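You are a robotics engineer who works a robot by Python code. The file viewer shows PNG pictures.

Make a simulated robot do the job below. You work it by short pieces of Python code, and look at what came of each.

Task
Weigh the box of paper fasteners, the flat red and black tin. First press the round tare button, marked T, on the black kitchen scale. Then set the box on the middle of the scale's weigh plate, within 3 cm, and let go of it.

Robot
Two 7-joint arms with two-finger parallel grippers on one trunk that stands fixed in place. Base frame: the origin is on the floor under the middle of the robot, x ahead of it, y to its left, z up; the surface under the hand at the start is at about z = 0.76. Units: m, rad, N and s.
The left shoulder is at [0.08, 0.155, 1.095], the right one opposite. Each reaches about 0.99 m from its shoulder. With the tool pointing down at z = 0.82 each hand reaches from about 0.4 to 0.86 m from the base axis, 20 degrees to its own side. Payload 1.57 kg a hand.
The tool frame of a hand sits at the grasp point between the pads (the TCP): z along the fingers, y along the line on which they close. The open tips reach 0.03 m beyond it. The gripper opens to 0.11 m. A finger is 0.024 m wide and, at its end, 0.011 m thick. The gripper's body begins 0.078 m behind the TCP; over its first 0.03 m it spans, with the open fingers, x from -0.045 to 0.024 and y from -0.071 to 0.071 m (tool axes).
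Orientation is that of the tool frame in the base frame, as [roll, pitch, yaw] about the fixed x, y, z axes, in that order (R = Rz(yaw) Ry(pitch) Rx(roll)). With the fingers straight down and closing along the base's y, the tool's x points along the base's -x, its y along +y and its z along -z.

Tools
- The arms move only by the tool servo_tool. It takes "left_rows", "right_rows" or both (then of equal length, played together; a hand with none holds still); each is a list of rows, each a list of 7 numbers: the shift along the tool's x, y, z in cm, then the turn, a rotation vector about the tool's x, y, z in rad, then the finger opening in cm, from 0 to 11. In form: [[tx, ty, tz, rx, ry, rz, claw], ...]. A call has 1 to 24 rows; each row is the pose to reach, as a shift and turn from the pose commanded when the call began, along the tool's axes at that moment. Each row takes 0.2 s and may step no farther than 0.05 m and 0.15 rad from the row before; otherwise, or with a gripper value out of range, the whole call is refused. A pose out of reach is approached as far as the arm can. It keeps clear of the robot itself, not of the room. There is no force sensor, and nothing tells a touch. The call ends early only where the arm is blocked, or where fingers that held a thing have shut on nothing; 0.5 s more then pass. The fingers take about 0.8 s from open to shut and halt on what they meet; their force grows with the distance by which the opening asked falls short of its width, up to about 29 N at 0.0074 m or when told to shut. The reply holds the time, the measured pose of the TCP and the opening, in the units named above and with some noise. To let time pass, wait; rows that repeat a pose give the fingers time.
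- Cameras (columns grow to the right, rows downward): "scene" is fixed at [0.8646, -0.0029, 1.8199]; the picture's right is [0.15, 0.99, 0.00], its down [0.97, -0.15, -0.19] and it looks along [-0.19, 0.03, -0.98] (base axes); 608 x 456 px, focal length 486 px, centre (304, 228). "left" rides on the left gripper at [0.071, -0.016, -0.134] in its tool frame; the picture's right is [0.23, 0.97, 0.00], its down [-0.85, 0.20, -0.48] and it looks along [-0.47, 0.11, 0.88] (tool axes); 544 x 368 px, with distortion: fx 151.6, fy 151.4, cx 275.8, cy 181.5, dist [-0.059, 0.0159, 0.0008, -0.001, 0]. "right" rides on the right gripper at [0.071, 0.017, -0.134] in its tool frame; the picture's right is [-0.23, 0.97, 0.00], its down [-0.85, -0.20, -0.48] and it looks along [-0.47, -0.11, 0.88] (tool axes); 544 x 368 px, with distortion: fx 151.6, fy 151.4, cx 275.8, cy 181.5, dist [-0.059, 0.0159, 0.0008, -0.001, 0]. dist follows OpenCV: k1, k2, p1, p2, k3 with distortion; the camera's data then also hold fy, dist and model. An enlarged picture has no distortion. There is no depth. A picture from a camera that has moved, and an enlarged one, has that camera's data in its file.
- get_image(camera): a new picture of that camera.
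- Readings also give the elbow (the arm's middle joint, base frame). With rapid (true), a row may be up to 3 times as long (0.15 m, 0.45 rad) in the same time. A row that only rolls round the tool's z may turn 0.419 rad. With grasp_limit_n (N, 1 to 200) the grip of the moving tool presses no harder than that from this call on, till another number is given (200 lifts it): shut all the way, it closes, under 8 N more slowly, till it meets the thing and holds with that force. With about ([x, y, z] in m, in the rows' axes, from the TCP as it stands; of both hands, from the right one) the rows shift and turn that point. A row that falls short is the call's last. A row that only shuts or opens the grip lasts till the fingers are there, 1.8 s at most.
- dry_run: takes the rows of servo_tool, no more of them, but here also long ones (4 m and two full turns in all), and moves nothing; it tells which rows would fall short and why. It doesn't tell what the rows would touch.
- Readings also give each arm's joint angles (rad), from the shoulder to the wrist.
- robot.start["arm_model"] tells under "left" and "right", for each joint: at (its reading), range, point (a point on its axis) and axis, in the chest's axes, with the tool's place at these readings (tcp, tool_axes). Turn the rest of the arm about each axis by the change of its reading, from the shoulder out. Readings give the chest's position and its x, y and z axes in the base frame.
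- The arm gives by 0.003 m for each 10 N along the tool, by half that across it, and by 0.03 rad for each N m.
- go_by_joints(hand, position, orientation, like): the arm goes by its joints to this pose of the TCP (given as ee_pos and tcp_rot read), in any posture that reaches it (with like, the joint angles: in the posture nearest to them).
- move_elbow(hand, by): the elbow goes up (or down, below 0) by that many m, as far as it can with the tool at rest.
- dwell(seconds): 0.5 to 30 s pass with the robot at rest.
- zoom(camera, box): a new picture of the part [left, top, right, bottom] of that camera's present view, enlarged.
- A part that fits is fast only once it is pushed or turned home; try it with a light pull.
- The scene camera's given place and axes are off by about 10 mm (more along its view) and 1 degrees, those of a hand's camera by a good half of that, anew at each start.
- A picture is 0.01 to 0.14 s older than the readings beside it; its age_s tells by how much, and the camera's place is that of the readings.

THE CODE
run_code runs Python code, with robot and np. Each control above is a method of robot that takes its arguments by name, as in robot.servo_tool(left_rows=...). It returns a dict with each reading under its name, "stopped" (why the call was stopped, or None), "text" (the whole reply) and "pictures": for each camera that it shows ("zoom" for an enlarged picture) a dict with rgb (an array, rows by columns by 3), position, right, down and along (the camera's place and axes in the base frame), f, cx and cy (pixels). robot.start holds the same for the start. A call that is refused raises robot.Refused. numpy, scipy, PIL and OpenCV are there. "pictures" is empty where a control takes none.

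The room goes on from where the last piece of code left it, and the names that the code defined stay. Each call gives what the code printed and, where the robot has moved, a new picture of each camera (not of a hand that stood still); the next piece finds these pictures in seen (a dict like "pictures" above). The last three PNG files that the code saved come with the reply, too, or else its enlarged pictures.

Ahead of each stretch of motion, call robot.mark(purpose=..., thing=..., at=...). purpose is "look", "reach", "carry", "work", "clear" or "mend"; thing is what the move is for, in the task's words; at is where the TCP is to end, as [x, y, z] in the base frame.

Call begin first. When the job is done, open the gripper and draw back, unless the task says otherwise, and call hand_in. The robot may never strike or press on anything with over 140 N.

Request:
begin()

```text
The code runs in /workdir/runs/start0.
t: 0.0
left_ee_pos: [0.5229, 0.2986, 1.1158]
left_tcp_rot: [3.141, -0.002, -3.141]
left_grip_width: 0.11
left_joint angles: [0.218, 0.192, -0.003, 1.756, -0.169, 1.161, -0.157]
left_elbow: [0.1896, 0.2375, 1.466]
right_ee_pos: [0.5332, -0.2006, 1.0741]
right_tcp_rot: [-3.141, -0.002, 3.14]
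right_grip_width: 0.11
right_joint angles: [-0.075, 0.241, -0.115, 1.864, -0.154, 1.037, 0.042]
right_elbow: [0.2105, -0.2102, 1.4641]
chest position: [0.0817, 0.0, 1.0933]
chest axes: [[1.0, 0.0, -0.0029], [0.0, 1.0, -0.0002], [0.0029, 0.0002, 1.0]]
at 0 s; pictures: scene, right, left
```

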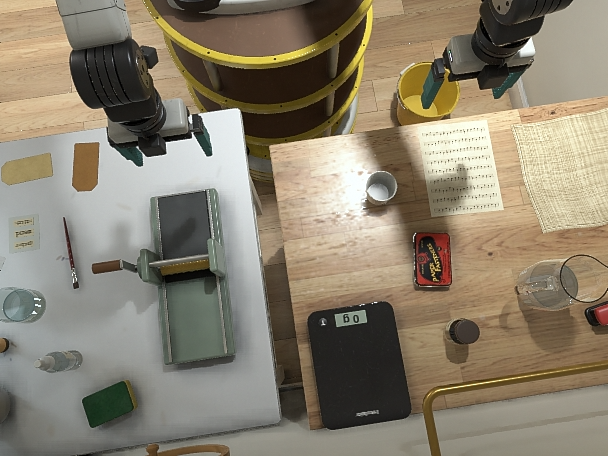

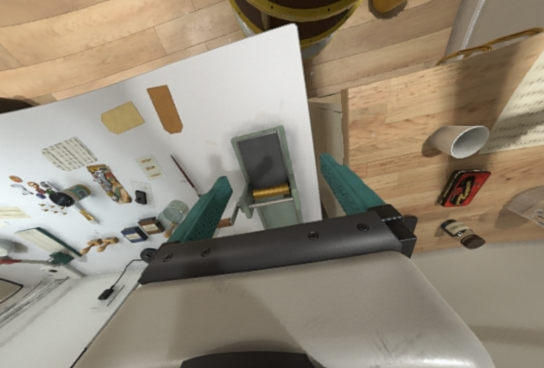

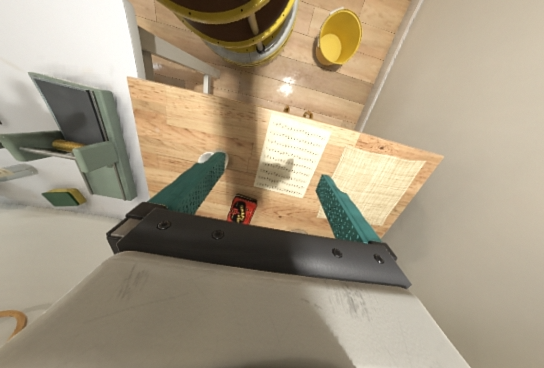

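```python
from PIL import Image
import cv2
print(robot.start.keys())
for k,v in robot.start['pictures'].items():
    print(k,{a:b for a,b in v.items() if a!='rgb'})
print(robot.start['arm_model'])
Z={}
for n,b in dict(scale=[290,290,440,440],tin=[395,220,470,300],btn=[305,300,375,345]).items():
    r=robot.zoom(camera='scene',box=b); Z[n]=r['pictures']['zoom']
    print({a:b for a,b in Z[n].items() if a!='rgb'},Z[n]['rgb'].shape)
    Image.fromarray(Z[n]['rgb']).save(n+'.png')
```

```text
dict_keys(['stopped', 'text', 't', 'left_ee_pos', 'left_tcp_rot', 'left_grip_width', 'left_joint angles', 'left_elbow', 'right_ee_pos', 'right_tcp_rot', 'right_grip_width', 'right_joint angles', 'right_elbow', 'chest position', 'chest axes', 'pictures', 'arm_model'])
scene {'position': array([ 0.8646, -0.0029,  1.8199]), 'right': array([0.1522, 0.9884, 0.    ]), 'down': array([ 0.9696, -0.1493, -0.1937]), 'along': array([-0.1915,  0.0295, -0.9811]), 'f': 486.3, 'cx': 304.0, 'cy': 228.0, 'age_s': 0.072}
right {'position': array([ 0.4622, -0.1849,  1.2072]), 'right': array([2.287e-01, 9.734e-01, 9.000e-04]), 'down': array([ 0.8552, -0.2014,  0.4777]), 'along': array([ 0.4652, -0.1085, -0.8786]), 'f': 151.6, 'cx': 275.8, 'cy': 181.5, 'fy': 151.4, 'dist': array([-0.059 ,  0.0159,  0.0008, -0.001 ,  0.    ]), 'model': 'radial', 'age_s': 0.025}
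left {'position': array([0.4526, 0.2811, 1.2498]), 'right': array([-2.264e-01,  9.741e-01,  6.000e-04]), 'down': array([0.8552, 0.1985, 0.4788]), 'along': array([ 0.4663,  0.109 , -0.8779]), 'f': 151.6, 'cx': 275.8, 'cy': 181.5, 'fy': 151.4, 'dist': array([-0.059 ,  0.0159,  0.0008, -0.001 ,  0.    ]), 'model': 'radial', 'age_s': 0.025}
{'left': {'at': [0.21852, 0.19268, -0.00297, 1.75563, -0.16912, 1.16134, -0.15673], 'range': [[-2.25147, 2.25147], [-1.46608, 2.05949], [-2.56563, 2.56563], [0.03491, 2.56563], [-2.86234, 2.86234], [-2.00713, 2.00713], [-3.00197, 3.00197]], 'point': [[-0.0027, 0.1309, -0.1477], [-0.0031, 0.1548, 0.0004], [0.0185, 0.178, 0.1137], [0.106, 0.2391, 0.3695], [0.2208, 0.2638, 0.3606], [0.4355, 0.2977, 0.2675], [0.4359, 0.2977, 0.1975]], 'axis': [[-0.0028, 0.1591, 0.9872], [-0.2163, 0.9638, -0.156], [-0.1841, -0.1971, -0.9629], [-0.2192, 0.9632, -0.1553], [-0.908, -0.1432, 0.3937], [-0.156, 0.9878, -0.0006], [-0.0048, -0.0001, 1.0]], 'slides': [False, False, False, False, False, False, False], 'tcp': [0.4367, 0.2977, 0.0245], 'tool_axes': [[-1.0, 0.0, -0.0048], [0.0, 1.0, 0.0001], [0.0048, 0.0001, -1.0]]}, 'right': {'at': [-0.07557, 0.24086, -0.11467, 1.86366, -0.15411, 1.03603, 0.04259], 'range': [[-2.25147, 2.25147], [-1.46608, 2.05949], [-2.56563, 2.56563], [0.03491, 2.56563], [-2.86234, 2.86234], [-2.00713, 2.00713], [-3.00197, 3.00197]], 'point': [[-0.0027, -0.1313, -0.1478], [-0.0031, -0.1552, 0.0003], [0.0245, -0.1714, 0.1135], [0.1265, -0.2091, 0.3686], [0.2419, -0.2101, 0.3451], [0.4458, -0.2014, 0.2256], [0.4461, -0.2014, 0.1556]], 'axis': [[0.0028, 0.1595, -0.9872], [-0.076, 0.9844, 0.1588], [0.2351, -0.1371, 0.9622], [0.0355, 0.9905, 0.1325], [0.8621, 0.0367, -0.5054], [-0.0426, 0.9991, 0.0], [0.0048, 0.0002, -1.0]], 'slides': [False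, False, False, False, False, False, False], 'tcp': [0.447, -0.2014, -0.0174], 'tool_axes': [[-1.0, 0.0, -0.0048], [0.0, 1.0, 0.0002], [0.0048, 0.0002, -1.0]]}}
{'position': array([ 0.8646, -0.0029,  1.8199]), 'right': array([0.1522, 0.9884, 0.    ]), 'down': array([ 0.9696, -0.1493, -0.1937]), 'along': array([-0.1915,  0.0295, -0.9811]), 'f': 1478.2, 'cx': 118.6, 'cy': -188.5, 'age_s': 0.072} (456, 608, 3)
{'position': array([ 0.8646, -0.0029,  1.8199]), 'right': array([0.1522, 0.9884, 0.    ]), 'down': array([ 0.9696, -0.1493, -0.1937]), 'along': array([-0.1915,  0.0295, -0.9811]), 'f': 2771.7, 'cx': -428.5, 'cy': 45.6, 'age_s': 0.072} (456, 608, 3)
{'position': array([ 0.8646, -0.0029,  1.8199]), 'right': array([0.1522, 0.9884, 0.    ]), 'down': array([ 0.9696, -0.1493, -0.1937]), 'along': array([-0.1915,  0.0295, -0.9811]), 'f': 4223.5, 'cx': -8.7, 'cy': -592.8, 'age_s': 0.072} (456, 608, 3)
at 0 s; pictures: scale.png, tin.png, btn.png
```

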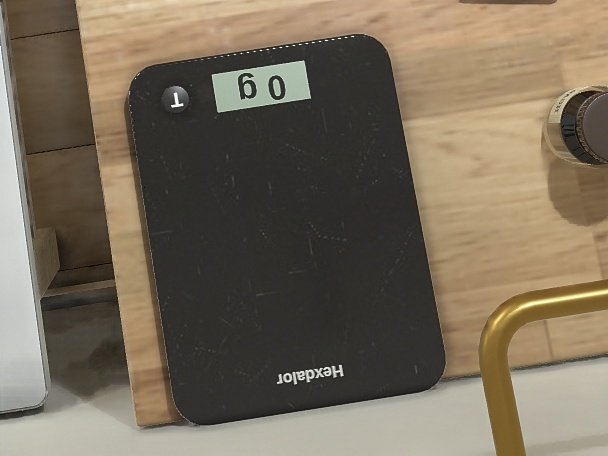

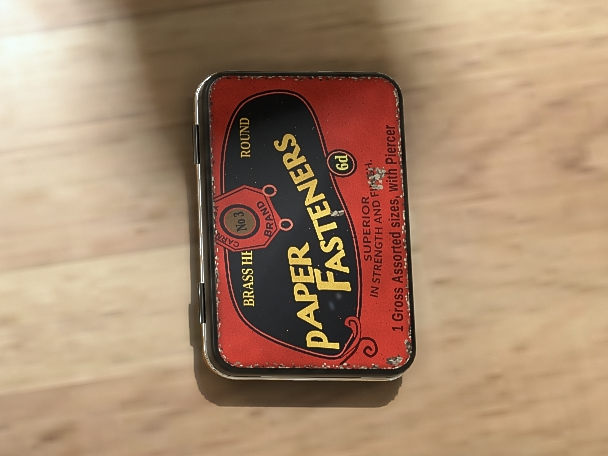

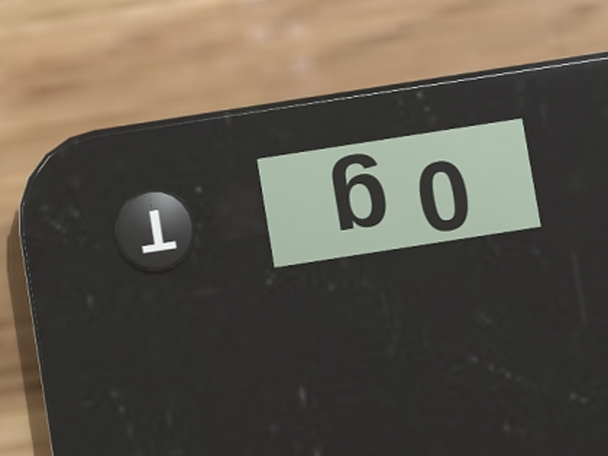

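```python
for n,c,b in [('r1','right',[400,110,520,260]),('l1','left',[190,100,350,240]),('s1','scene',[350,110,510,300])]:
    r=robot.zoom(camera=c,box=b); Z[n]=r['pictures']['zoom']
    print({a:b for a,b in Z[n].items() if a!='rgb'},Z[n]['rgb'].shape)
    Image.fromarray(Z[n]['rgb']).save(n+'.png')
def ray(p,u,v):
    if 'dist' in p:
        K=np.array([[p['f'],0,p['cx']],[0,p['fy'],p['cy']],[0,0,1]])
        x,y=cv2.undistortPointsIter(np.array([[[u,v]]],float),K,np.array(p['dist']),None,None,(3,100,1e-9))[0,0]
    else: x,y=(u-p['cx'])/p['f'],(v-p['cy'])/p['f']
    d=x*np.array(p['right'])+y*np.array(p['down'])+np.array(p['along'])
    return np.array(p['position']),d/np.linalg.norm(d)
def onz(p,u,v,z):
    o,d=ray(p,u,v); return o+d*(z-o[2])/d[2]
def tri(*obs):
    A=np.zeros((3,3));b=np.zeros(3);rs=[ray(*o) for o in obs]
    for o,d in rs:
        M=np.eye(3)-np.outer(d,d);A+=M;b+=M@o
    x=np.linalg.solve(A,b)
    return x,[round(float(np.linalg.norm(np.cross(x-o,d))),4) for o,d in rs]
np.set_printoptions(precision=4,suppress=True)
for z in (.76,.78):
    print(z,'btn',onz(Z['btn'],155,230,z))
    print([onz(Z['tin'],u,v,z) for u,v in [(200,70),(398,70),(416,378),(210,378)]])
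    print([onz(Z['scale'],u,v,z) for u,v in [(126,68),(385,30),(450,388),(176,428)]])
```

```text
{'position': array([ 0.4622, -0.1849,  1.2072]), 'right': array([2.287e-01, 9.734e-01, 9.000e-04]), 'down': array([ 0.8552, -0.2014,  0.4777]), 'along': array([ 0.4652, -0.1085, -0.8786]), 'f': 353.1, 'cx': -175.9, 'cy': 177.6, 'age_s': 0.025} (371, 544, 3)
{'position': array([0.4526, 0.2811, 1.2498]), 'right': array([-2.264e-01,  9.741e-01,  6.000e-04]), 'down': array([0.8552, 0.1985, 0.4788]), 'along': array([ 0.4663,  0.109 , -0.8779]), 'f': 390.2, 'cx': 287.2, 'cy': 216.9, 'age_s': 0.025} (371, 544, 3)
{'position': array([ 0.8646, -0.0029,  1.8199]), 'right': array([0.1522, 0.9884, 0.    ]), 'down': array([ 0.9696, -0.1493, -0.1937]), 'along': array([-0.1915,  0.0295, -0.9811]), 'f': 1167.0, 'cx': 1.6, 'cy': 283.2, 'age_s': 0.072} (456, 608, 3)
0.76 btn [0.868  0.0374 0.76  ]
[array([0.7045, 0.2692, 0.76  ]), array([0.7162, 0.3454, 0.76  ]), array([0.8342, 0.3272, 0.76  ]), array([0.8222, 0.2496, 0.76  ])]
[array([0.8411, 0.006 , 0.76  ]), array([0.8428, 0.1919, 0.76  ]), array([1.086 , 0.1906, 0.76  ]), array([1.083 , 0.0027, 0.76  ])]
0.78 btn [0.868  0.0366 0.78  ]
[array([0.7075, 0.2641, 0.78  ]), array([0.719 , 0.3388, 0.78  ]), array([0.8347, 0.3209, 0.78  ]), array([0.823 , 0.2449, 0.78  ])]
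[array([0.8416, 0.0059, 0.78  ]), array([0.8432, 0.1882, 0.78  ]), array([1.0819, 0.1869, 0.78  ]), array([1.0789, 0.0026, 0.78  ])]
at 0 s; pictures: r1.png, l1.png, s1.png
```

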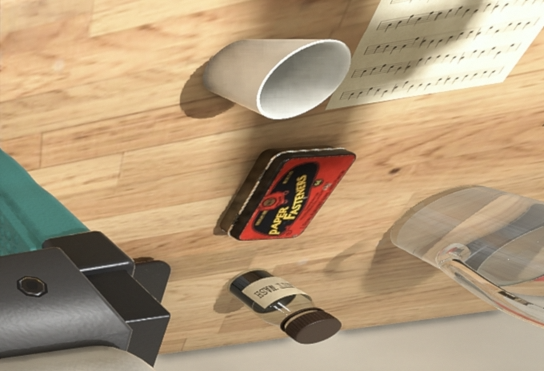

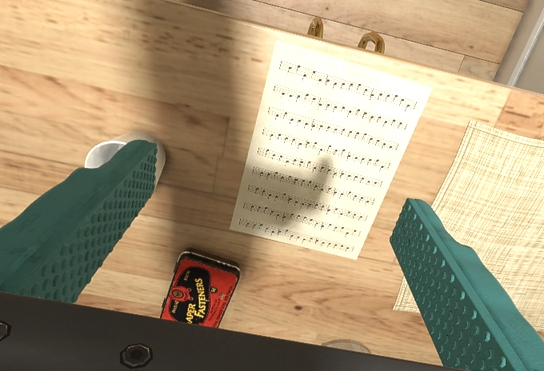

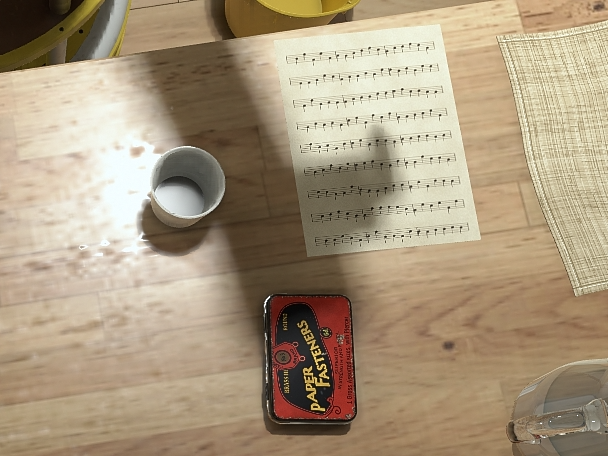

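```python
from scipy.spatial.transform import Rotation as Rot, Slerp
s1,l1,r1=Z['s1'],Z['l1'],Z['r1']
print('sheet',tri((s1,307,257),(l1,230,229),(r1,326,109)))
print('sheet',tri((s1,481,239),(l1,357,259),(r1,505,77)))
print('sheet',tri((s1,274,41),(l1,276,40)))
print('sheet',tri((s1,440,24),(l1,432,86)))
print('6d',tri((Z['tin'],341,162),(l1,213,292),(r1,318,183)))
print('no3',tri((Z['tin'],238,220),(l1,178,294),(r1,269,202)))
print('cup',tri((s1,189,182),(r1,304,79)))
print('bottle',tri((robot.start['pictures']['scene'],465,332),(r1,319,330)))
def Rt(tilt,yaw):
    return Rot.from_euler('z',yaw,degrees=True)*Rot.from_euler('y',-tilt,degrees=True)*Rot.from_matrix(np.diag([-1.,1,-1]))
cur_p=np.array(robot.start['left_ee_pos']);cur_R=Rot.from_euler('xyz',robot.start['left_tcp_rot'])
def row(p,R,g,p0=None,R0=None):
    p0=cur_p if p0 is None else p0; R0=cur_R if R0 is None else R0
    return [*(R0.inv().apply(np.array(p)-p0)*100),*(R0.inv()*R).as_rotvec(),g]
print(Rt(40,0).as_matrix())
for t in (10,20,30):
    print('btn',t,robot.dry_run(left_rows=[row([0.86,0.037,0.81],Rt(t,-8),0)])['text'])
for x in (.93,.95):
  for t in (30,35,40,45):
    print('plate',x,t,robot.dry_run(left_rows=[row([x,0.1,0.815],Rt(t,-4),8)])['text'])
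```

```text
sheet (array([0.6884, 0.2767, 0.8646]), [0.0085, 0.008, 0.0063])
sheet (array([0.6948, 0.4296, 0.8625]), [0.007, 0.0056, 0.0092])
sheet (array([0.4903, 0.2874, 0.8508]), [0.0116, 0.0116])
sheet (array([0.4928, 0.4528, 0.8225]), [0.0052, 0.0052])
6d (array([0.7588, 0.2708, 0.8911]), [0.0069, 0.0071, 0.0053])
no3 (array([0.7729, 0.2316, 0.8901]), [0.0077, 0.0075, 0.0043])
cup (array([0.6239, 0.1898, 0.9066]), [0.0033, 0.0033])
bottle (array([0.9207, 0.2774, 0.941 ]), [0.0013, 0.0013])
[[-0.766   0.      0.6428]
 [ 0.      1.      0.    ]
 [-0.6428  0.     -0.766 ]]
btn 10 left hand would fall short: row 1 (row 1: the arm is stretched; short by 0.003 m and 0.0 rad; no clear posture reaches the last pose from here; it does with the tool turned by [-0.035, -0.262, 0.0] rad about the base axes)
btn 20 every row is in reach
btn 30 every row is in reach
plate 0.93 30 every row is in reach
plate 0.93 35 every row is in reach
plate 0.93 40 every row is in reach
plate 0.93 45 every row is in reach
plate 0.95 30 left hand would fall short: row 1 (row 1: the arm is stretched; short by 0.012 m and 0.017 rad; no clear posture reaches the last pose from here; it does with the tool turned by [-0.035, -0.524, 0.0] rad about the base axes)
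plate 0.95 35 every row is in reach
plate 0.95 40 every row is in reach
plate 0.95 45 every row is in reach
at 0 s; pictures: scene
```

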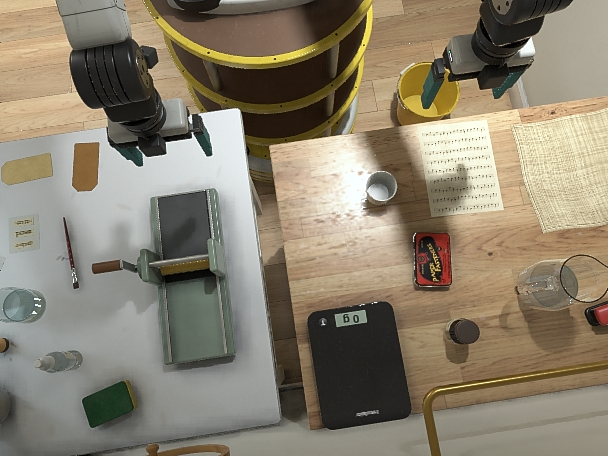

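```python
def zm(n,c,b,save=True):
    r=robot.zoom(camera=c,box=b); Z[n]=r['pictures']['zoom']
    Z[n]['read']={k:v for k,v in r.items() if k not in('pictures','text')}
    if save: Image.fromarray(Z[n]['rgb']).save(n+'.png')
    return Z[n]
def proj(p,X):
    d=np.array(X)-p['position']; x,y,z=d@p['right'],d@p['down'],d@p['along']
    x,y=x/z,y/z
    if 'dist' in p:
        k1,k2,p1,p2,k3=p['dist'];r2=x*x+y*y;s=1+k1*r2+k2*r2**2
        x,y=x*s+2*p1*x*y+p2*(r2+2*x*x),y*s+p1*(r2+2*y*y)+2*p2*x*y
    return np.stack([x*p['f']+p['cx'],y*p.get('fy',p['f'])+p['cy']],-1)
zm('fl','scene',[410,35,540,125]);zm('fr','scene',[100,90,230,180]);zm('fll','left',[140,120,400,260])
for h,n in (('left','fl'),('right','fr'),('left','fll')):
    P=np.array(robot.start[h+'_ee_pos']);R=Rot.from_euler('xyz',robot.start[h+'_tcp_rot'])
    for s in (-1,1):
        print(n,s,[proj(Z[n],P+R.apply([x,s*y,0.03])).round(1) for x,y in ((0,0.0605),(-.012,.055),(.012,.055))])
```

```text
fl -1 [array([ 38.4, 274.4]), array([ 60.7, 303.8]), array([ 47. , 240.8])]
fl 1 [array([377.5, 225.5]), array([369.9, 259. ]), array([354.5, 196.5])]
fr -1 [array([103.2, 293.7]), array([121.2, 323. ]), array([115.8, 260.3])]
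fr 1 [array([438.4, 245.8]), array([426.8, 279.2]), array([419.7, 217. ])]
fll -1 [array([181.7, 120.4]), array([189.7, 141.3]), array([193.3, 102.4])]
fll 1 [array([381.8, 163. ]), array([366.3, 177.7]), array([380.7, 143.6])]
at 0 s; pictures: fl.png, fr.png, fll.png
```

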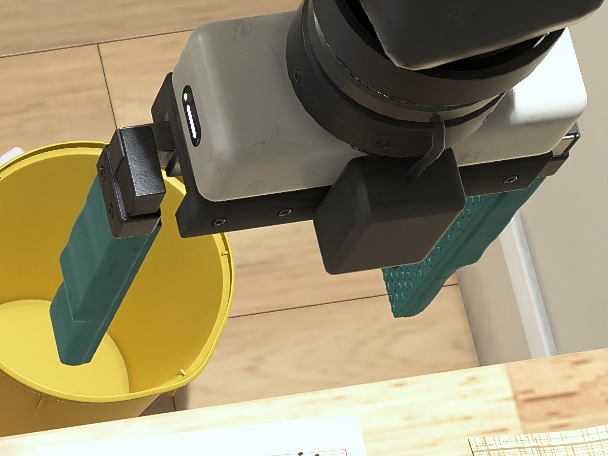

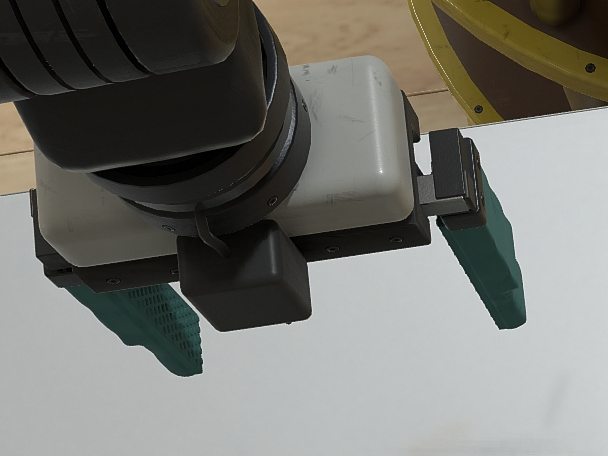

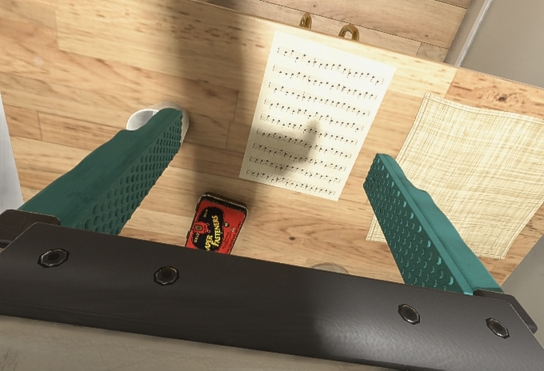

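```python
zm('a','left',[190,140,250,185],False);zm('b','left',[300,165,360,210],False);zm('c','right',[195,165,255,210],False);zm('d','right',[300,142,360,187],False)
im=np.vstack([np.hstack([Z['a']['rgb'],Z['b']['rgb']]),np.hstack([Z['c']['rgb'],Z['d']['rgb']])])
print(im.shape);Image.fromarray(im).save('tips.png')
for h,n,s in (('left','a',-1),('left','b',1),('right','c',-1),('right','d',1)):
    P=np.array(robot.start[h+'_ee_pos']);R=Rot.from_euler('xyz',robot.start[h+'_tcp_rot'])
    print(n,s,[proj(Z[n],P+R.apply([x,s*y,0.03])).round(1) for x,y in ((-.012,.055),(.012,.055))])
def ortho(p,z,x0,x1,y0,y1,res=0.001):
    xs=np.arange(x0,x1,res);ys=np.arange(y0,y1,res)
    X=np.stack(list(np.meshgrid(xs,ys,indexing='ij'))+[np.full((len(xs),len(ys)),z)],-1)
    uv=proj(p,X).astype(np.float32)
    return cv2.remap(p['rgb'],uv[...,0]-.5,uv[...,1]-.5,cv2.INTER_CUBIC)
zm('l2','left',[110,55,290,190]);zm('r2','right',[320,60,500,220])
```

```text
(742, 1088, 3)
a -1 [array([350.8, 235.3]), array([365. ,  77.9])]
b 1 [array([161. , 176.1]), array([219.2,  38.2])]
c -1 [array([364.4, 183.1]), array([306.5,  44.7])]
d 1 [array([219.4, 224.3]), array([205.8,  67.1])]
at 0 s; pictures: tips.png, l2.png, r2.png
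```

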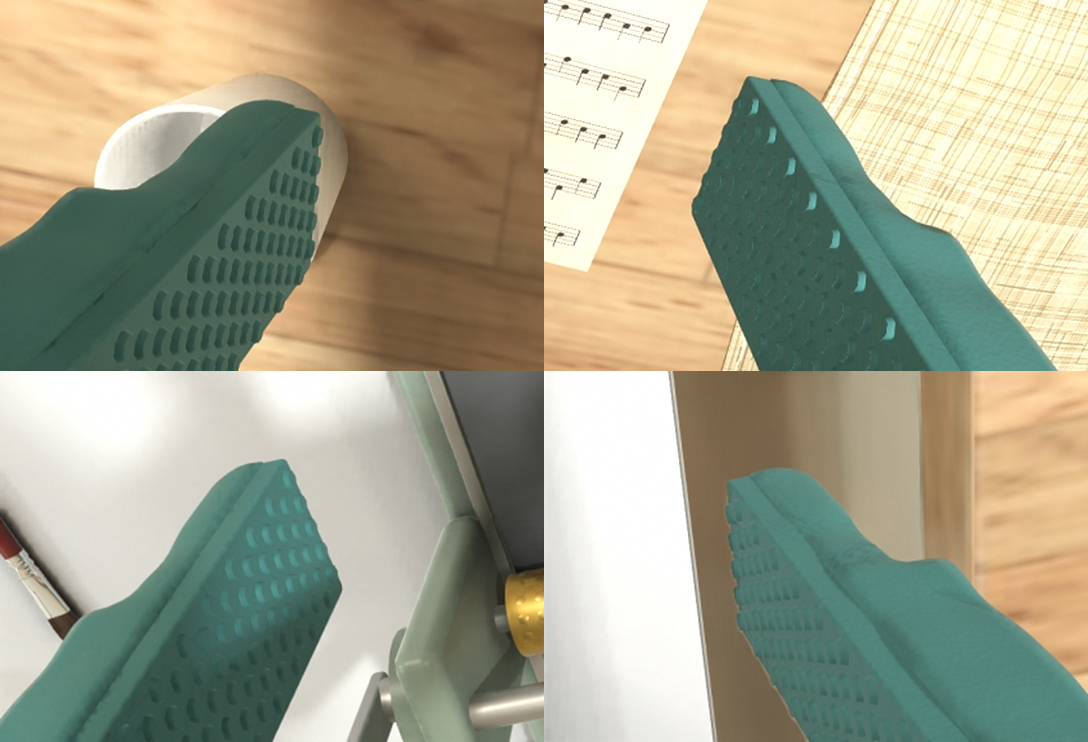

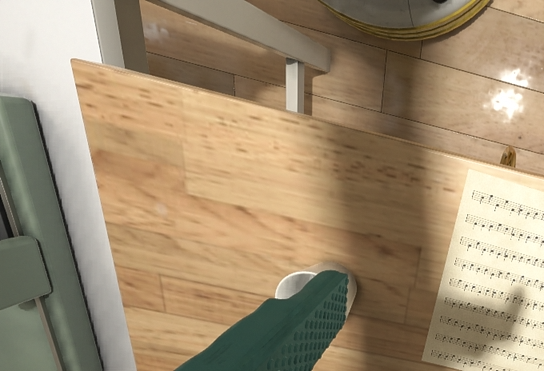

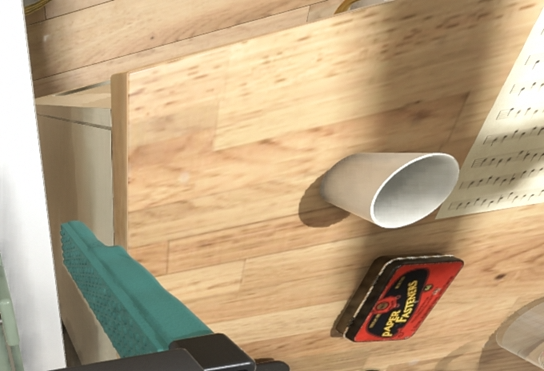

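```python
from scipy.optimize import least_squares
B=(0.42,1.08,-0.04,0.72)
def mosaic(cam,z,nx=4,ny=4,region=None):
    W,H=(608,456) if cam=='scene' else (544,368)
    l,t,r,b=region or (0,0,W,H)
    out=None
    for i in range(nx):
        for j in range(ny):
            bx=[max(0,l+(r-l)*i/nx-8),max(0,t+(b-t)*j/ny-8),min(W,l+(r-l)*(i+1)/nx+8),min(H,t+(b-t)*(j+1)/ny+8)]
            p=robot.zoom(camera=cam,box=[int(v) for v in bx])['pictures']['zoom']
            o=ortho(p,z,*B); q=dict(p);q['rgb']=np.full_like(p['rgb'],255);m=cv2.erode((ortho(q,z,*B)[...,0]==255).astype(np.uint8),np.ones((5,5)))>0
            if out is None: out=np.zeros_like(o)
            out[m]=o[m]
    return out,p
Os,ps=mosaic('scene',.86,3,3,(260,90,608,440));Ol,pl=mosaic('left',.86,4,3,(110,60,460,260));Or,pr=mosaic('right',.86,3,4,(330,20,544,270))
Image.fromarray(np.hstack([Os,Ol,Or])).save('o.png')
```

```text
at 0 s; pictures: none, as the robot has not moved
```

View /workdir/runs/start0/o.png

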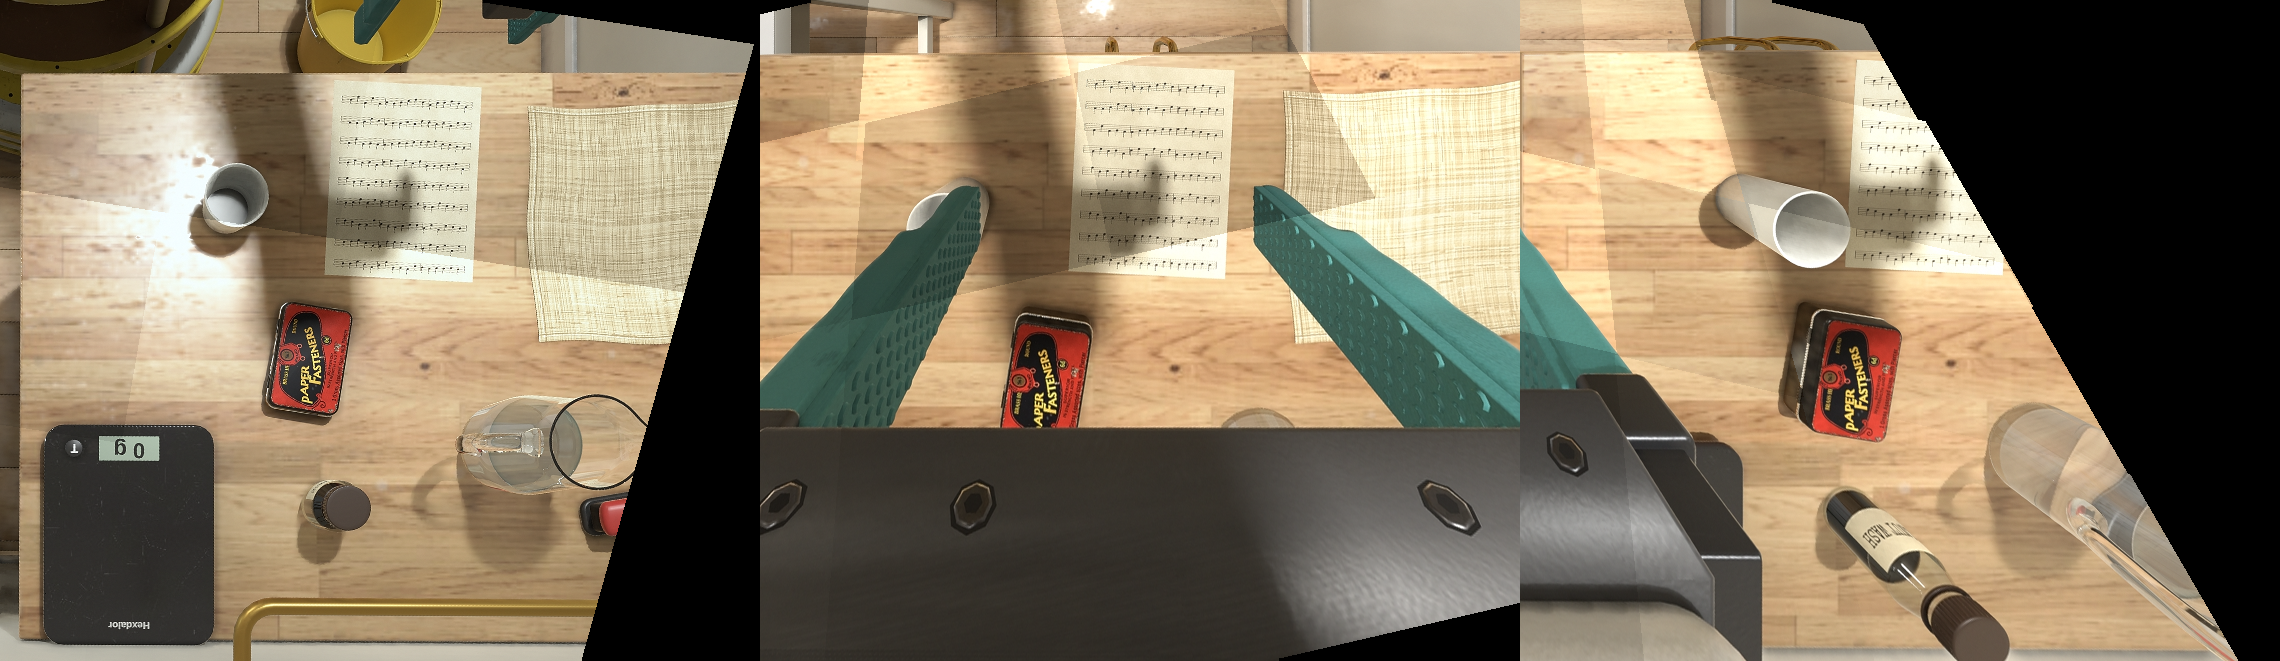

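```python
def hp(o):
    g=np.log(cv2.cvtColor(o,cv2.COLOR_RGB2GRAY).astype(np.float32)+10)
    return np.clip(cv2.GaussianBlur(g,(0,0),1.0)-cv2.GaussianBlur(g,(0,0),5),-.12,.12)
def match(Oa,Ob,z,S=32,w=18,thr=.6):
    a,b=hp(Oa),hp(Ob);M=[]
    for i in range(S+w,a.shape[0]-S-w,16):
        for j in range(S+w,a.shape[1]-S-w,16):
            t=a[i-w:i+w+1,j-w:j+w+1]
            if t.std()<.004 or Oa[i-w:i+w+1,j-w:j+w+1].max(-1).min()==0: continue
            r=cv2.matchTemplate(b[i-w-S:i+w+S+1,j-w-S:j+w+S+1],t,cv2.TM_CCOEFF_NORMED)
            _,mx,_,(u,v)=cv2.minMaxLoc(r)
            if mx>thr and 0<u<2*S and 0<v<2*S:
                du=.5*(r[v,u-1]-r[v,u+1])/(r[v,u-1]-2*mx+r[v,u+1]);dv=.5*(r[v-1,u]-r[v+1,u])/(r[v-1,u]-2*mx+r[v+1,u])
                M.append([i,j,i+v+dv-S,j+u+du-S])
    M=np.array(M);H,inl=cv2.findHomography(M[:,:2],M[:,2:],cv2.RANSAC,1.2)
    M=M[inl[:,0]>0];print('matches',len(inl),len(M),M[:,:2].min(0),M[:,:2].max(0))
    f=lambda q:np.c_[B[0]+q[:,0]*.001,B[2]+q[:,1]*.001,np.full(len(q),z)]
    return f(M[:,:2]),f(M[:,2:])
for p,c in ((ps,0),(pl,1),(pr,2)): p['cam']=c
for n in Z: Z[n]['cam']={1.82:0,1.25:1,1.21:2}[round(float(Z[n]['position'][2]),2)]
PM=[(ps,pl,*match(Os,Ol,.86)),(ps,pr,*match(Os,Or,.86)),(pl,pr,*match(Ol,Or,.86))]
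def axes(p):
    return np.c_[p['right'],p['down'],p['along']]
def corr(p,x=None):
    x=XC if x is None else x
    c=x[6*p['cam']:6*p['cam']+6];A=axes(p);A2=A@Rot.from_rotvec(c[3:]).as_matrix()
    q=dict(p);q['position']=p['position']+A@c[:3];q['right'],q['down'],q['along']=A2.T;return q
def replane(p,X,x,z):
    q=corr(p,x);d=(X-p['position'])@np.linalg.inv(axes(p)).T@axes(q).T
    return q['position']+d*((z-q['position'][2])/d[:,2:3])
def tip(h,rd,x,y,z=.03):
    return np.array(rd[h+'_ee_pos'])+Rot.from_euler('xyz',rd[h+'_tcp_rot']).apply([x,y,z])
st=robot.start;e=.011;yy=.0555
KP=[(Z['a'],tip('left',st,e,-yy),(320,111),4),(Z['a'],tip('left',st,-e,-yy),(308,266),8),(Z['b'],tip('left',st,e,yy),(205,76),4),(Z['b'],tip('left',st,-e,yy),(148,209),4),
(Z['c'],tip('right',st,e,-yy),(286,88),4),(Z['c'],tip('right',st,-e,-yy),(342,218),4),(Z['d'],tip('right',st,e,yy),(183,109),4),(Z['d'],tip('right',st,-e,yy),(196,256),8),
(Z['fl'],tip('left',st,-e,-yy),(91,362),3),(Z['fl'],tip('left',st,-e,yy),(394,318),3),(Z['fr'],tip('right',st,-e,-yy),(202,373),3),(Z['fr'],tip('right',st,-e,yy),(500,329),3)]
FP=[[(Z['tin'],341,162),(l1,213,292),(r1,318,183)],[(Z['tin'],238,220),(l1,178,294),(r1,269,202)]]
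sig=np.r_[.01,.01,.02,[.0175]*3,[.006]*3,[.01]*3,[.006]*3,[.01]*3]
def res(x,show=False):
    o=[x[:18]/sig]
    for pa,pb,Xa,Xb in PM:
        d=(replane(pa,Xa,x,x[18])-replane(pb,Xb,x,x[18]))[:,:2]
        if show: print('plane rms',d.std(0))
        o.append(d.ravel()/.001*min(1,(30/len(d))**.5))
    for p,X,uv,s in KP:
        d=proj(corr(p,x),X)-uv;o.append(d/s)
        if show: print('kp',d)
    for f in FP:
        X,_=tri(*[(corr(p,x),u,v) for p,u,v in f])
        for p,u,v in f:
            oo,dd=ray(corr(p,x),u,v);o.append(np.cross(X-oo,dd)/.001)
        if show: print('fp',X,_)
    return np.concatenate(o)
sol=least_squares(res,np.r_[np.zeros(18),.86]);XC=sol.x;res(XC,True)
print(XC[:18].reshape(3,6),XC[18]);print(np.sqrt(np.diag(np.linalg.inv(sol.jac.T@sol.jac))))
for z in (XC[18]+.015,XC[18]+.025):
    print(z,'btn',onz(corr(Z['btn']),155,230,z))
    print([onz(corr(Z['tin']),u,v,z) for u,v in [(200,70),(398,70),(416,378),(210,378)]])
    print([onz(corr(Z['scale']),u,v,z) for u,v in [(126,68),(385,30),(450,388),(176,428)]])
```

```text
matches 492 352 [66. 50.] [402. 706.]
matches 504 285 [82. 50.] [594. 562.]
matches 350 227 [66. 50.] [402. 498.]
plane rms [0.0004 0.0004]
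plane rms [0.0003 0.0005]
plane rms [0.0002 0.0004]
kp [1.83   4.3065]
kp [ 3.3583 -4.595 ]
kp [-2.4223  1.4249]
kp [ 1.415  -3.3828]
kp [0.0895 1.1739]
kp [-1.2965 -5.5065]
kp [0.574  4.4414]
kp [ 1.6754 -1.633 ]
kp [-0.7645 -1.2614]
kp [-0.3382 -2.0958]
kp [ 0.7727 -1.0479]
kp [-2.4567  0.0198]
fp [0.7463 0.2652 0.8934] [0.0005, 0.0013, 0.001]
fp [0.7606 0.2264 0.892 ] [0.0004, 0.0005, 0.0003]
[[-0.0035 -0.0019 -0.0278  0.0145 -0.0176 -0.0007]
 [ 0.005  -0.0039  0.0044  0.0062 -0.0058  0.0009]
 [ 0.0044 -0.0064 -0.0011 -0.0059 -0.0059  0.001 ]] 0.8692222224585364
[0.0027 0.0025 0.0014 0.0027 0.0028 0.0012 0.0005 0.0005 0.0007 0.0019
 0.002  0.0012 0.0004 0.0004 0.0008 0.001  0.0011 0.0011 0.0008]
0.8842222224585364 btn [0.8542 0.0156 0.8842]
[array([0.7049, 0.2254, 0.8842]), array([0.7154, 0.2943, 0.8842]), array([0.8225, 0.2777, 0.8842]), array([0.8119, 0.2078, 0.8842])]
[array([ 0.8298, -0.013 ,  0.8842]), array([0.8308, 0.1556, 0.8842]), array([1.0506, 0.1546, 0.8842]), array([ 1.0491, -0.0151,  0.8842])]
0.8942222224585364 btn [0.8543 0.0153 0.8942]
[array([0.7066, 0.223 , 0.8942]), array([0.717 , 0.2911, 0.8942]), array([0.823 , 0.2748, 0.8942]), array([0.8125, 0.2055, 0.8942])]
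[array([ 0.8302, -0.013 ,  0.8942]), array([0.8312, 0.1539, 0.8942]), array([1.0487, 0.1529, 0.8942]), array([ 1.0472, -0.015 ,  0.8942])]
at 0 s; pictures: none, as the robot has not moved
```

```python
for t in (0,5,10,15):
  for z in (.99,.915):
    print('btn',t,z,robot.dry_run(left_rows=[row([0.852,0.015,z],Rt(t,-9),0)])['text'][:120])
for x in (.93,.95):
  for t in (25,30,35):
    for z in (.92,.97): print('plate',x,t,z,robot.dry_run(left_rows=[row([x,0.07,z],Rt(t,0),8)])['text'][:120])
```

```text
btn 0 0.99 left hand would fall short: row 1 (row 1: the arm is stretched; short by 0.069 m and 0.017 rad; no clear posture reaches
btn 0 0.915 left hand would fall short: row 1 (row 1: the arm is stretched; short by 0.057 m and 0.017 rad; no clear posture reaches
btn 5 0.99 left hand would fall short: row 1 (row 1: the arm is stretched; short by 0.042 m and 0.017 rad; no clear posture reaches
btn 5 0.915 left hand would fall short: row 1 (row 1: the arm is stretched; short by 0.028 m and 0.017 rad; no clear posture reaches
btn 10 0.99 left hand would fall short: row 1 (row 1: the arm is stretched; short by 0.013 m and 0.0 rad; no clear posture reaches t
btn 10 0.915 every row is in reach
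btn 15 0.99 every row is in reach
btn 15 0.915 every row is in reach
plate 0.93 25 0.92 left hand would fall short: row 1 (row 1: the arm is stretched; short by 0.012 m and 0.017 rad; no clear posture reaches
plate 0.93 25 0.97 left hand would fall short: row 1 (row 1: the arm is stretched; short by 0.02 m and 0.017 rad; no clear posture reaches 
plate 0.93 30 0.92 every row is in reach
plate 0.93 30 0.97 every row is in reach
plate 0.93 35 0.92 every row is in reach
plate 0.93 35 0.97 every row is in reach
plate 0.95 25 0.92 left hand would fall short: row 1 (row 1: the arm is stretched; short by 0.043 m and 0.035 rad; no clear posture reaches
plate 0.95 25 0.97 left hand would fall short: row 1 (row 1: the arm is stretched; short by 0.05 m and 0.035 rad; no clear posture reaches 
plate 0.95 30 0.92 left hand would fall short: row 1 (row 1: the arm is stretched; short by 0.012 m and 0.017 rad; no clear posture reaches
plate 0.95 30 0.97 left hand would fall short: row 1 (row 1: the arm is stretched; short by 0.02 m and 0.017 rad; no clear posture reaches 
plate 0.95 35 0.92 every row is in reach
plate 0.95 35 0.97 every row is in reach
at 0 s; pictures: scene
```

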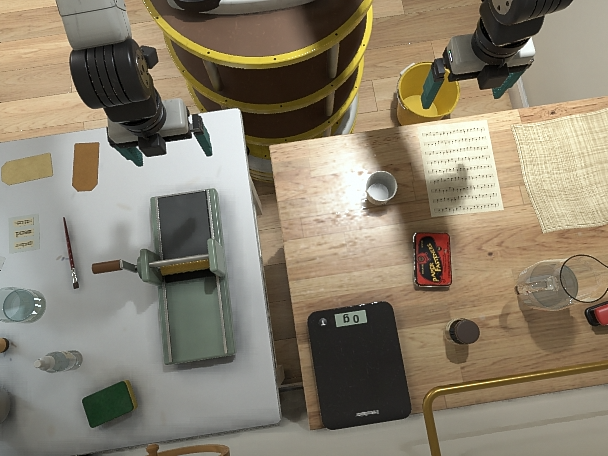

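```python
cur_g=11.
def plan(way,n,gfun=None):
    # smooth Bezier path from the commanded pose; way = control points, last = goal (p,R,g)
    pts=np.array([cur_p]+[w for w in way['p']]);R1=way['R'];g1=way['g']
    from math import comb
    tt=np.linspace(0,1,400);k=len(pts)-1
    C=sum(comb(k,i)*(tt**i*(1-tt)**(k-i))[:,None]*pts[i] for i in range(k+1))
    L=np.r_[0,np.cumsum(np.linalg.norm(np.diff(C,axis=0),axis=1))]+tt*1e-9;L/=L[-1]
    sl=Slerp([0,1],Rot.concatenate([cur_R,R1]));rows=[];P=[]
    for i in range(1,n+1):
        u=i/n;s=.25*u+.75*(.5-.5*np.cos(np.pi*u))
        p=np.array([np.interp(s,L,C[:,a]) for a in range(3)]);R=sl(min(1,s/way.get('rs',1)))
        g=gfun(u) if gfun else cur_g+(g1-cur_g)*min(1,u/.8)
        rows.append([float(v) for v in row(p,R,max(0,min(11,g)))]);P.append((p,R))
    return rows,P
def go(way,n,gfun=None,**kw):
    global cur_p,cur_R,cur_g,last
    rows,P=plan(way,n,gfun)
    last=robot.servo_tool(left_rows=rows,**kw)
    cur_p,cur_R,cur_g=np.array(way['p'][-1]),way['R'],way['g']
    print('stopped',last['stopped'],'cmd',cur_p,'meas',last['left_ee_pos'],last['left_tcp_rot'],last['left_grip_width'],'t',last['t'])
    return last
Rb=Rt(18,-9);btn=np.array([.8543,.0153,.895])
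hov=btn-Rb.apply([.008,0,.08]);print(hov)
robot.mark(purpose='reach',thing='tare button marked T',at=hov.tolist())
r_h=go(dict(p=[hov+np.array([-.06,.02,.09]),hov],R=Rb,g=0),15)
zm('h1','left',[215,110,335,200])['cam']=1;zm('h2','left',[150,70,450,270])['cam']=1;zm('h3','scene',[270,250,420,370])['cam']=0
```

```text
[0.8374 0.018  0.9736]
stopped None cmd [0.8374 0.018  0.9736] meas [0.8396, 0.0178, 0.9741] [-3.141, 0.314, 2.981] 0.0 t 3.5
at 4 s; pictures: scene, left, h1.png, h2.png, h3.png
```

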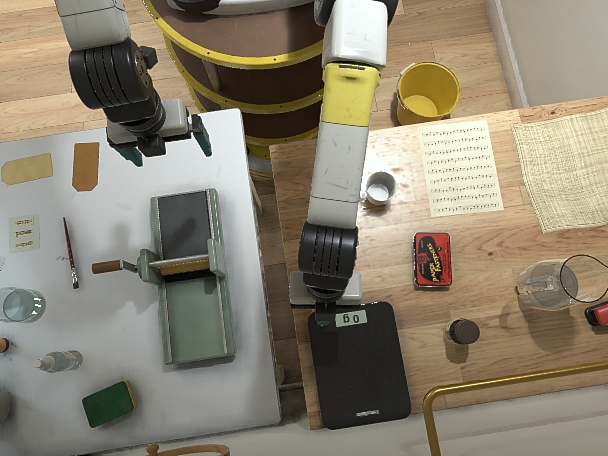

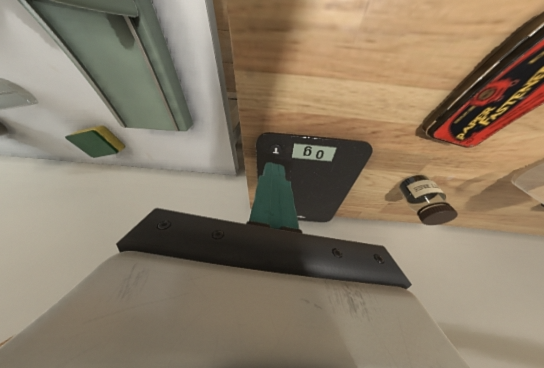

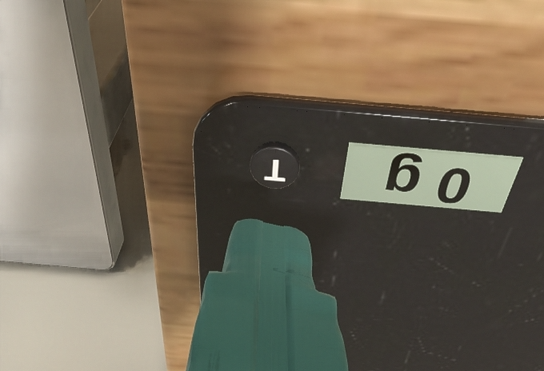

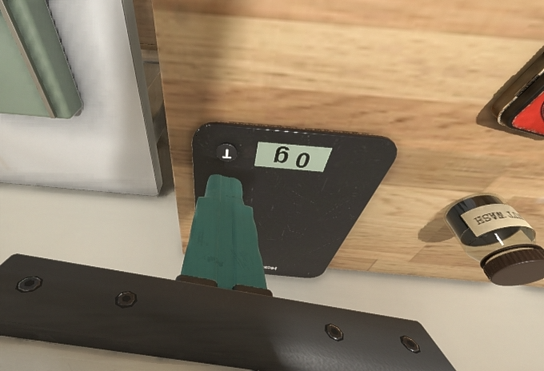

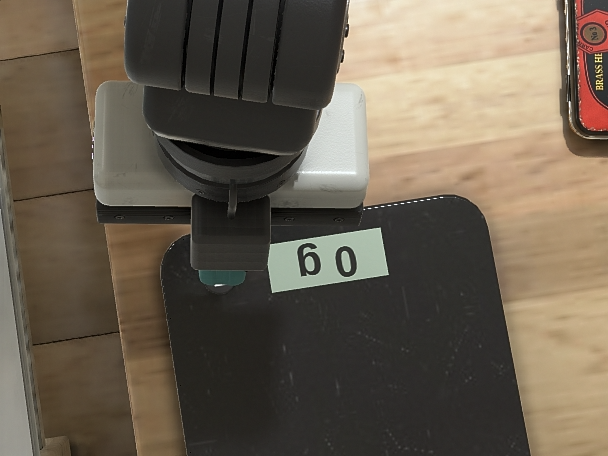

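```python
Oh,ph=mosaic('left',.86,4,3,(220,0,544,240));ph['cam']=1
PM.append((ps,ph,*match(Os,Oh,.86)))
KP+= [(Z['h3'],tip('left',Z['h3']['read'] if 'left_ee_pos' in Z['h3']['read'] else r_h,-e,0),(222,285),2),(Z['h1'],tip('left',r_h,e,0),(272,224),3)]
FP+= [[(Z['btn'],257,159),(Z['h1'],349,142)],[(Z['btn'],522,118),(Z['h1'],524,156)],[(Z['btn'],541,226),(Z['h1'],502,213)],[(Z['btn'],274,267),(Z['h1'],340,198)],[(Z['btn'],159,248),(Z['h1'],274.5,178.5)]]
sol=least_squares(res,XC);XC=sol.x;res(XC,True)
print(XC[:18].reshape(3,6),XC[18]); print(Z['h1']['read'])
zm('h4','left',[252,128,300,165])['cam']=1
zm('h5','left',[400,10,544,160])['cam']=1
Image.fromarray(np.hstack([Os,Oh])).save('o.png')
```

```text
matches 286 87 [338.  50.] [578. 578.]
plane rms [0.0004 0.0005]
plane rms [0.0003 0.0005]
plane rms [0.0002 0.0005]
plane rms [0.0005 0.0006]
kp [3.2776 3.4104]
kp [ 4.8708 -5.4221]
kp [-1.5938 -1.1886]
kp [ 2.4314 -6.0013]
kp [-0.0338  2.3603]
kp [-1.3836 -4.5201]
kp [-0.7429  5.2372]
kp [ 0.5791 -1.0364]
kp [-1.6196 -2.7984]
kp [-1.5878 -3.683 ]
kp [-0.8886 -1.6778]
kp [-3.6364 -0.8092]
kp [ 0.2351 -0.7957]
kp [0.8302 6.1955]
fp [0.7466 0.2655 0.8933] [0.0004, 0.0012, 0.001]
fp [0.7609 0.2266 0.8918] [0.0003, 0.0004, 0.0003]
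fp [0.8423 0.0405 0.8872] [0.0001, 0.0001]
fp [0.8423 0.1007 0.8866] [0.0001, 0.0001]
fp [0.8663 0.1006 0.8876] [0.0, 0.0]
fp [0.8662 0.0405 0.8871] [0.0001, 0.0001]
fp [0.8583 0.0158 0.8895] [0.0001, 0.0001]
[[-0.0052  0.0001 -0.0271  0.0165 -0.0154  0.0002]
 [ 0.0043 -0.0037  0.0042  0.0058 -0.0036  0.0032]
 [ 0.0046 -0.0064 -0.0013 -0.0053 -0.0063  0.0018]] 0.8690184501954725
{'stopped': None, '4.03 times; it has an f, cx and cy of its own': ''}
at 4 s; pictures: h4.png, h5.png, o.png
```

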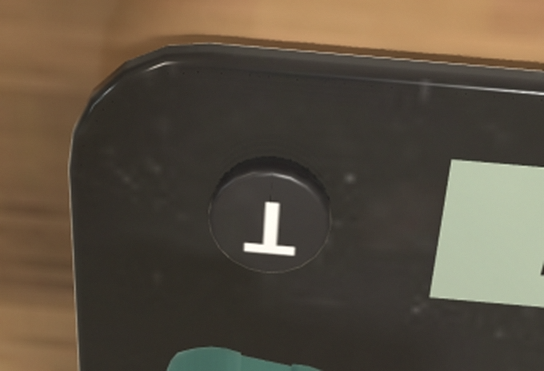

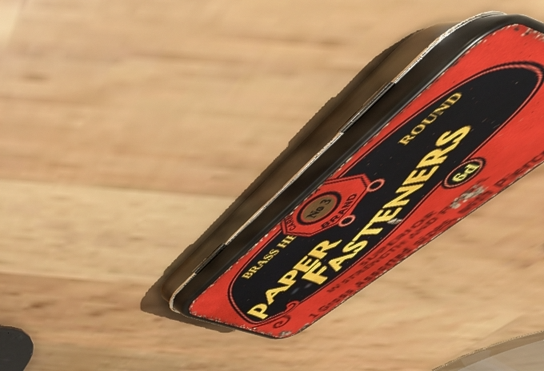

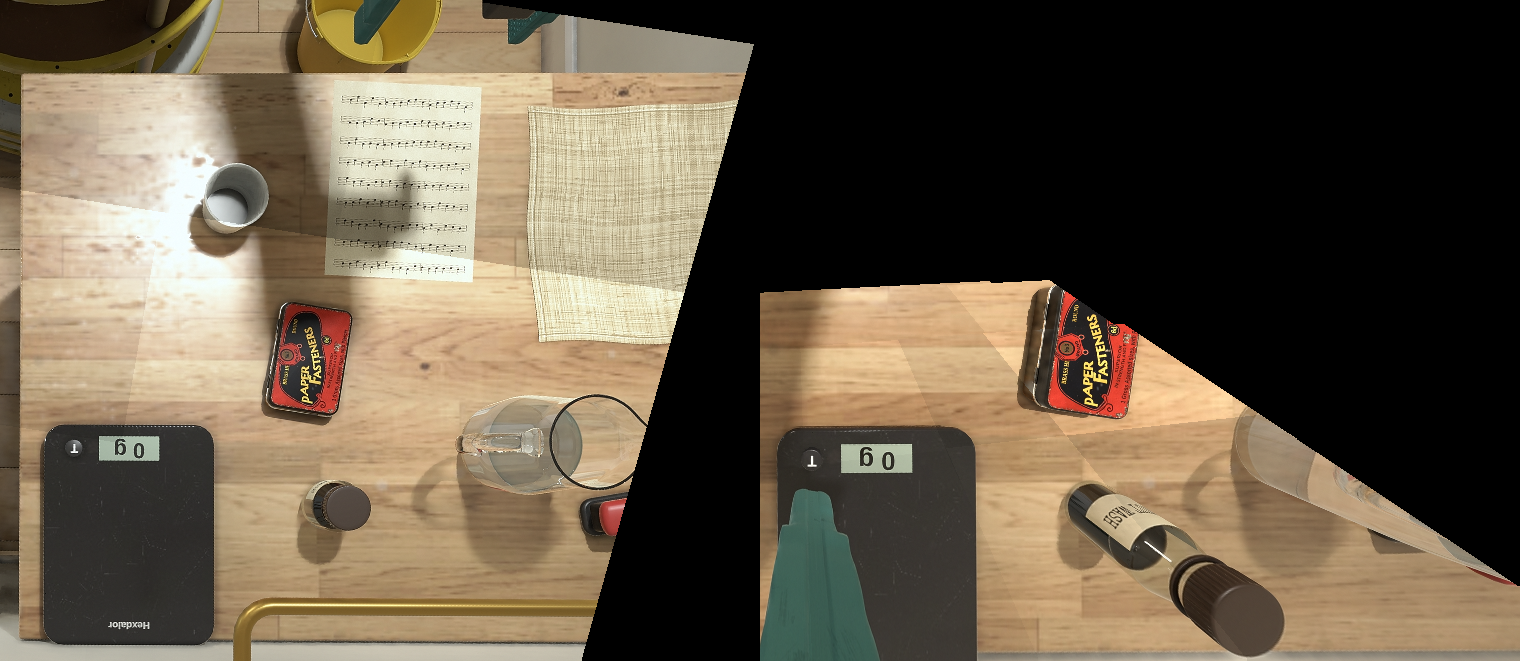

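```python
print(r_h['pictures']['left']['position'],Z['h4']['position'],Z['h5']['position'],Z['h1']['position'])
off=np.array(r_h['left_ee_pos'])-cur_p+(Z['h4']['position']-r_h['pictures']['left']['position']);print('off',off)
cur_p=cur_p+off
pr_=np.array([.852,.0157,.8850])-Rb.apply([.011,0,.03]);print(pr_)
robot.mark(purpose='work',thing='tare button marked T',at=pr_.tolist())
up=np.array([0,0,1.])
pre=pr_+.011*up
pts=[cur_p+(pre-cur_p)*s for s in (.2,.5,.8,1.)]+[pr_+.006*up,pr_+.0025*up,pr_]
last=robot.servo_tool(left_rows=[[float(v) for v in row(p,Rb,0)] for p in pts]);cur_p=pr_
print(last['text'])
zm('p1','left',[235,125,355,205])['cam']=1;print(last['pictures']['left']['position'],Z['p1']['position'])
zm('p2','left',[256,148,296,178])['cam']=1
zm('p3','scene',[300,290,380,345])['cam']=0
```

```text
Traceback (most recent call last):
  File "code11", line 2, in <module>
    print(r_h['pictures']['left']['position'],Z['h4']['position'],Z['h5']['position'],Z['h1']['position'])
          ~~~~~~~~~~~~~~~^^^^^^^^
KeyError: 'left'
at 4 s; pictures: none, as the robot has not moved
```

```python
print(r_h['pictures'].keys(),seen.keys() if 'seen' in globals() else None,Z['h4']['position'],Z['h5']['position'],Z['h1']['position'])
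R0=Rot.from_euler('xyz',st['left_tcp_rot']);camt=R0.inv().apply(st['pictures']['left']['position']-np.array(st['left_ee_pos']))
def tcp_from(p):
    A=axes(p)@np.linalg.inv(R0.inv().as_matrix()@axes(st['pictures']['left']))
    return p['position']-A@camt
now=tcp_from(Z['h5']);print('now',now,'cmd',cur_p)
assert np.linalg.norm(now-cur_p)<.004
cur_p=now
pr_=np.array([.852,.0157,.8850])-Rb.apply([.011,0,.03]);print(pr_)
robot.mark(purpose='work',thing='tare button marked T',at=pr_.tolist())
up=np.array([0,0,1.])
pre=pr_+.011*up
pts=[cur_p+(pre-cur_p)*s for s in (.2,.5,.8,1.)]+[pr_+.006*up,pr_+.0025*up,pr_]
last=robot.servo_tool(left_rows=[[float(v) for v in row(p,Rb,0)] for p in pts]);cur_p=pr_
print(last['text'])
zm('p1','left',[235,125,355,205])['cam']=1;print(tcp_from(Z['p1']))
zm('p2','left',[256,148,296,178])['cam']=1
zm('p3','scene',[300,290,380,345])['cam']=0
```

```text
dict_keys([]) dict_keys(['scene', 'right', 'left']) [0.7288 0.0181 1.0789] [0.7288 0.0181 1.0789] [0.7288 0.0181 1.0789]
now [0.8385 0.0179 0.9732] cmd [0.8374 0.018  0.9736]
[0.8532 0.0155 0.9169]
t: 5.3
left_ee_pos: [0.8544, 0.0141, 0.9207]
left_tcp_rot: [3.141, 0.317, 2.981]
left_grip_width: 0.0
left_joint angles: [-0.166, 1.129, 0.07, 0.827, -0.281, 0.908, 0.143]
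left_elbow: [0.4435, 0.1127, 1.2343]
right_ee_pos: [0.5338, -0.2013, 1.0736]
right_tcp_rot: [-3.141, -0.002, 3.14]
right_grip_width: 0.11
right_joint angles: [-0.075, 0.239, -0.115, 1.864, -0.155, 1.037, 0.042]
right_elbow: [0.2078, -0.2089, 1.4598]
left joints allow a turn about the tool's z of: [3.316, -3.142]
chest position: [0.0841, -0.0007, 1.0954]
chest axes: [[1.0, 0.0, -0.0035], [0.0, 1.0, 0.0004], [0.0035, -0.0004, 1.0]]
[0.853  0.0153 0.9178]
at 5 s; pictures: scene, left, p1.png, p2.png, p3.png
```

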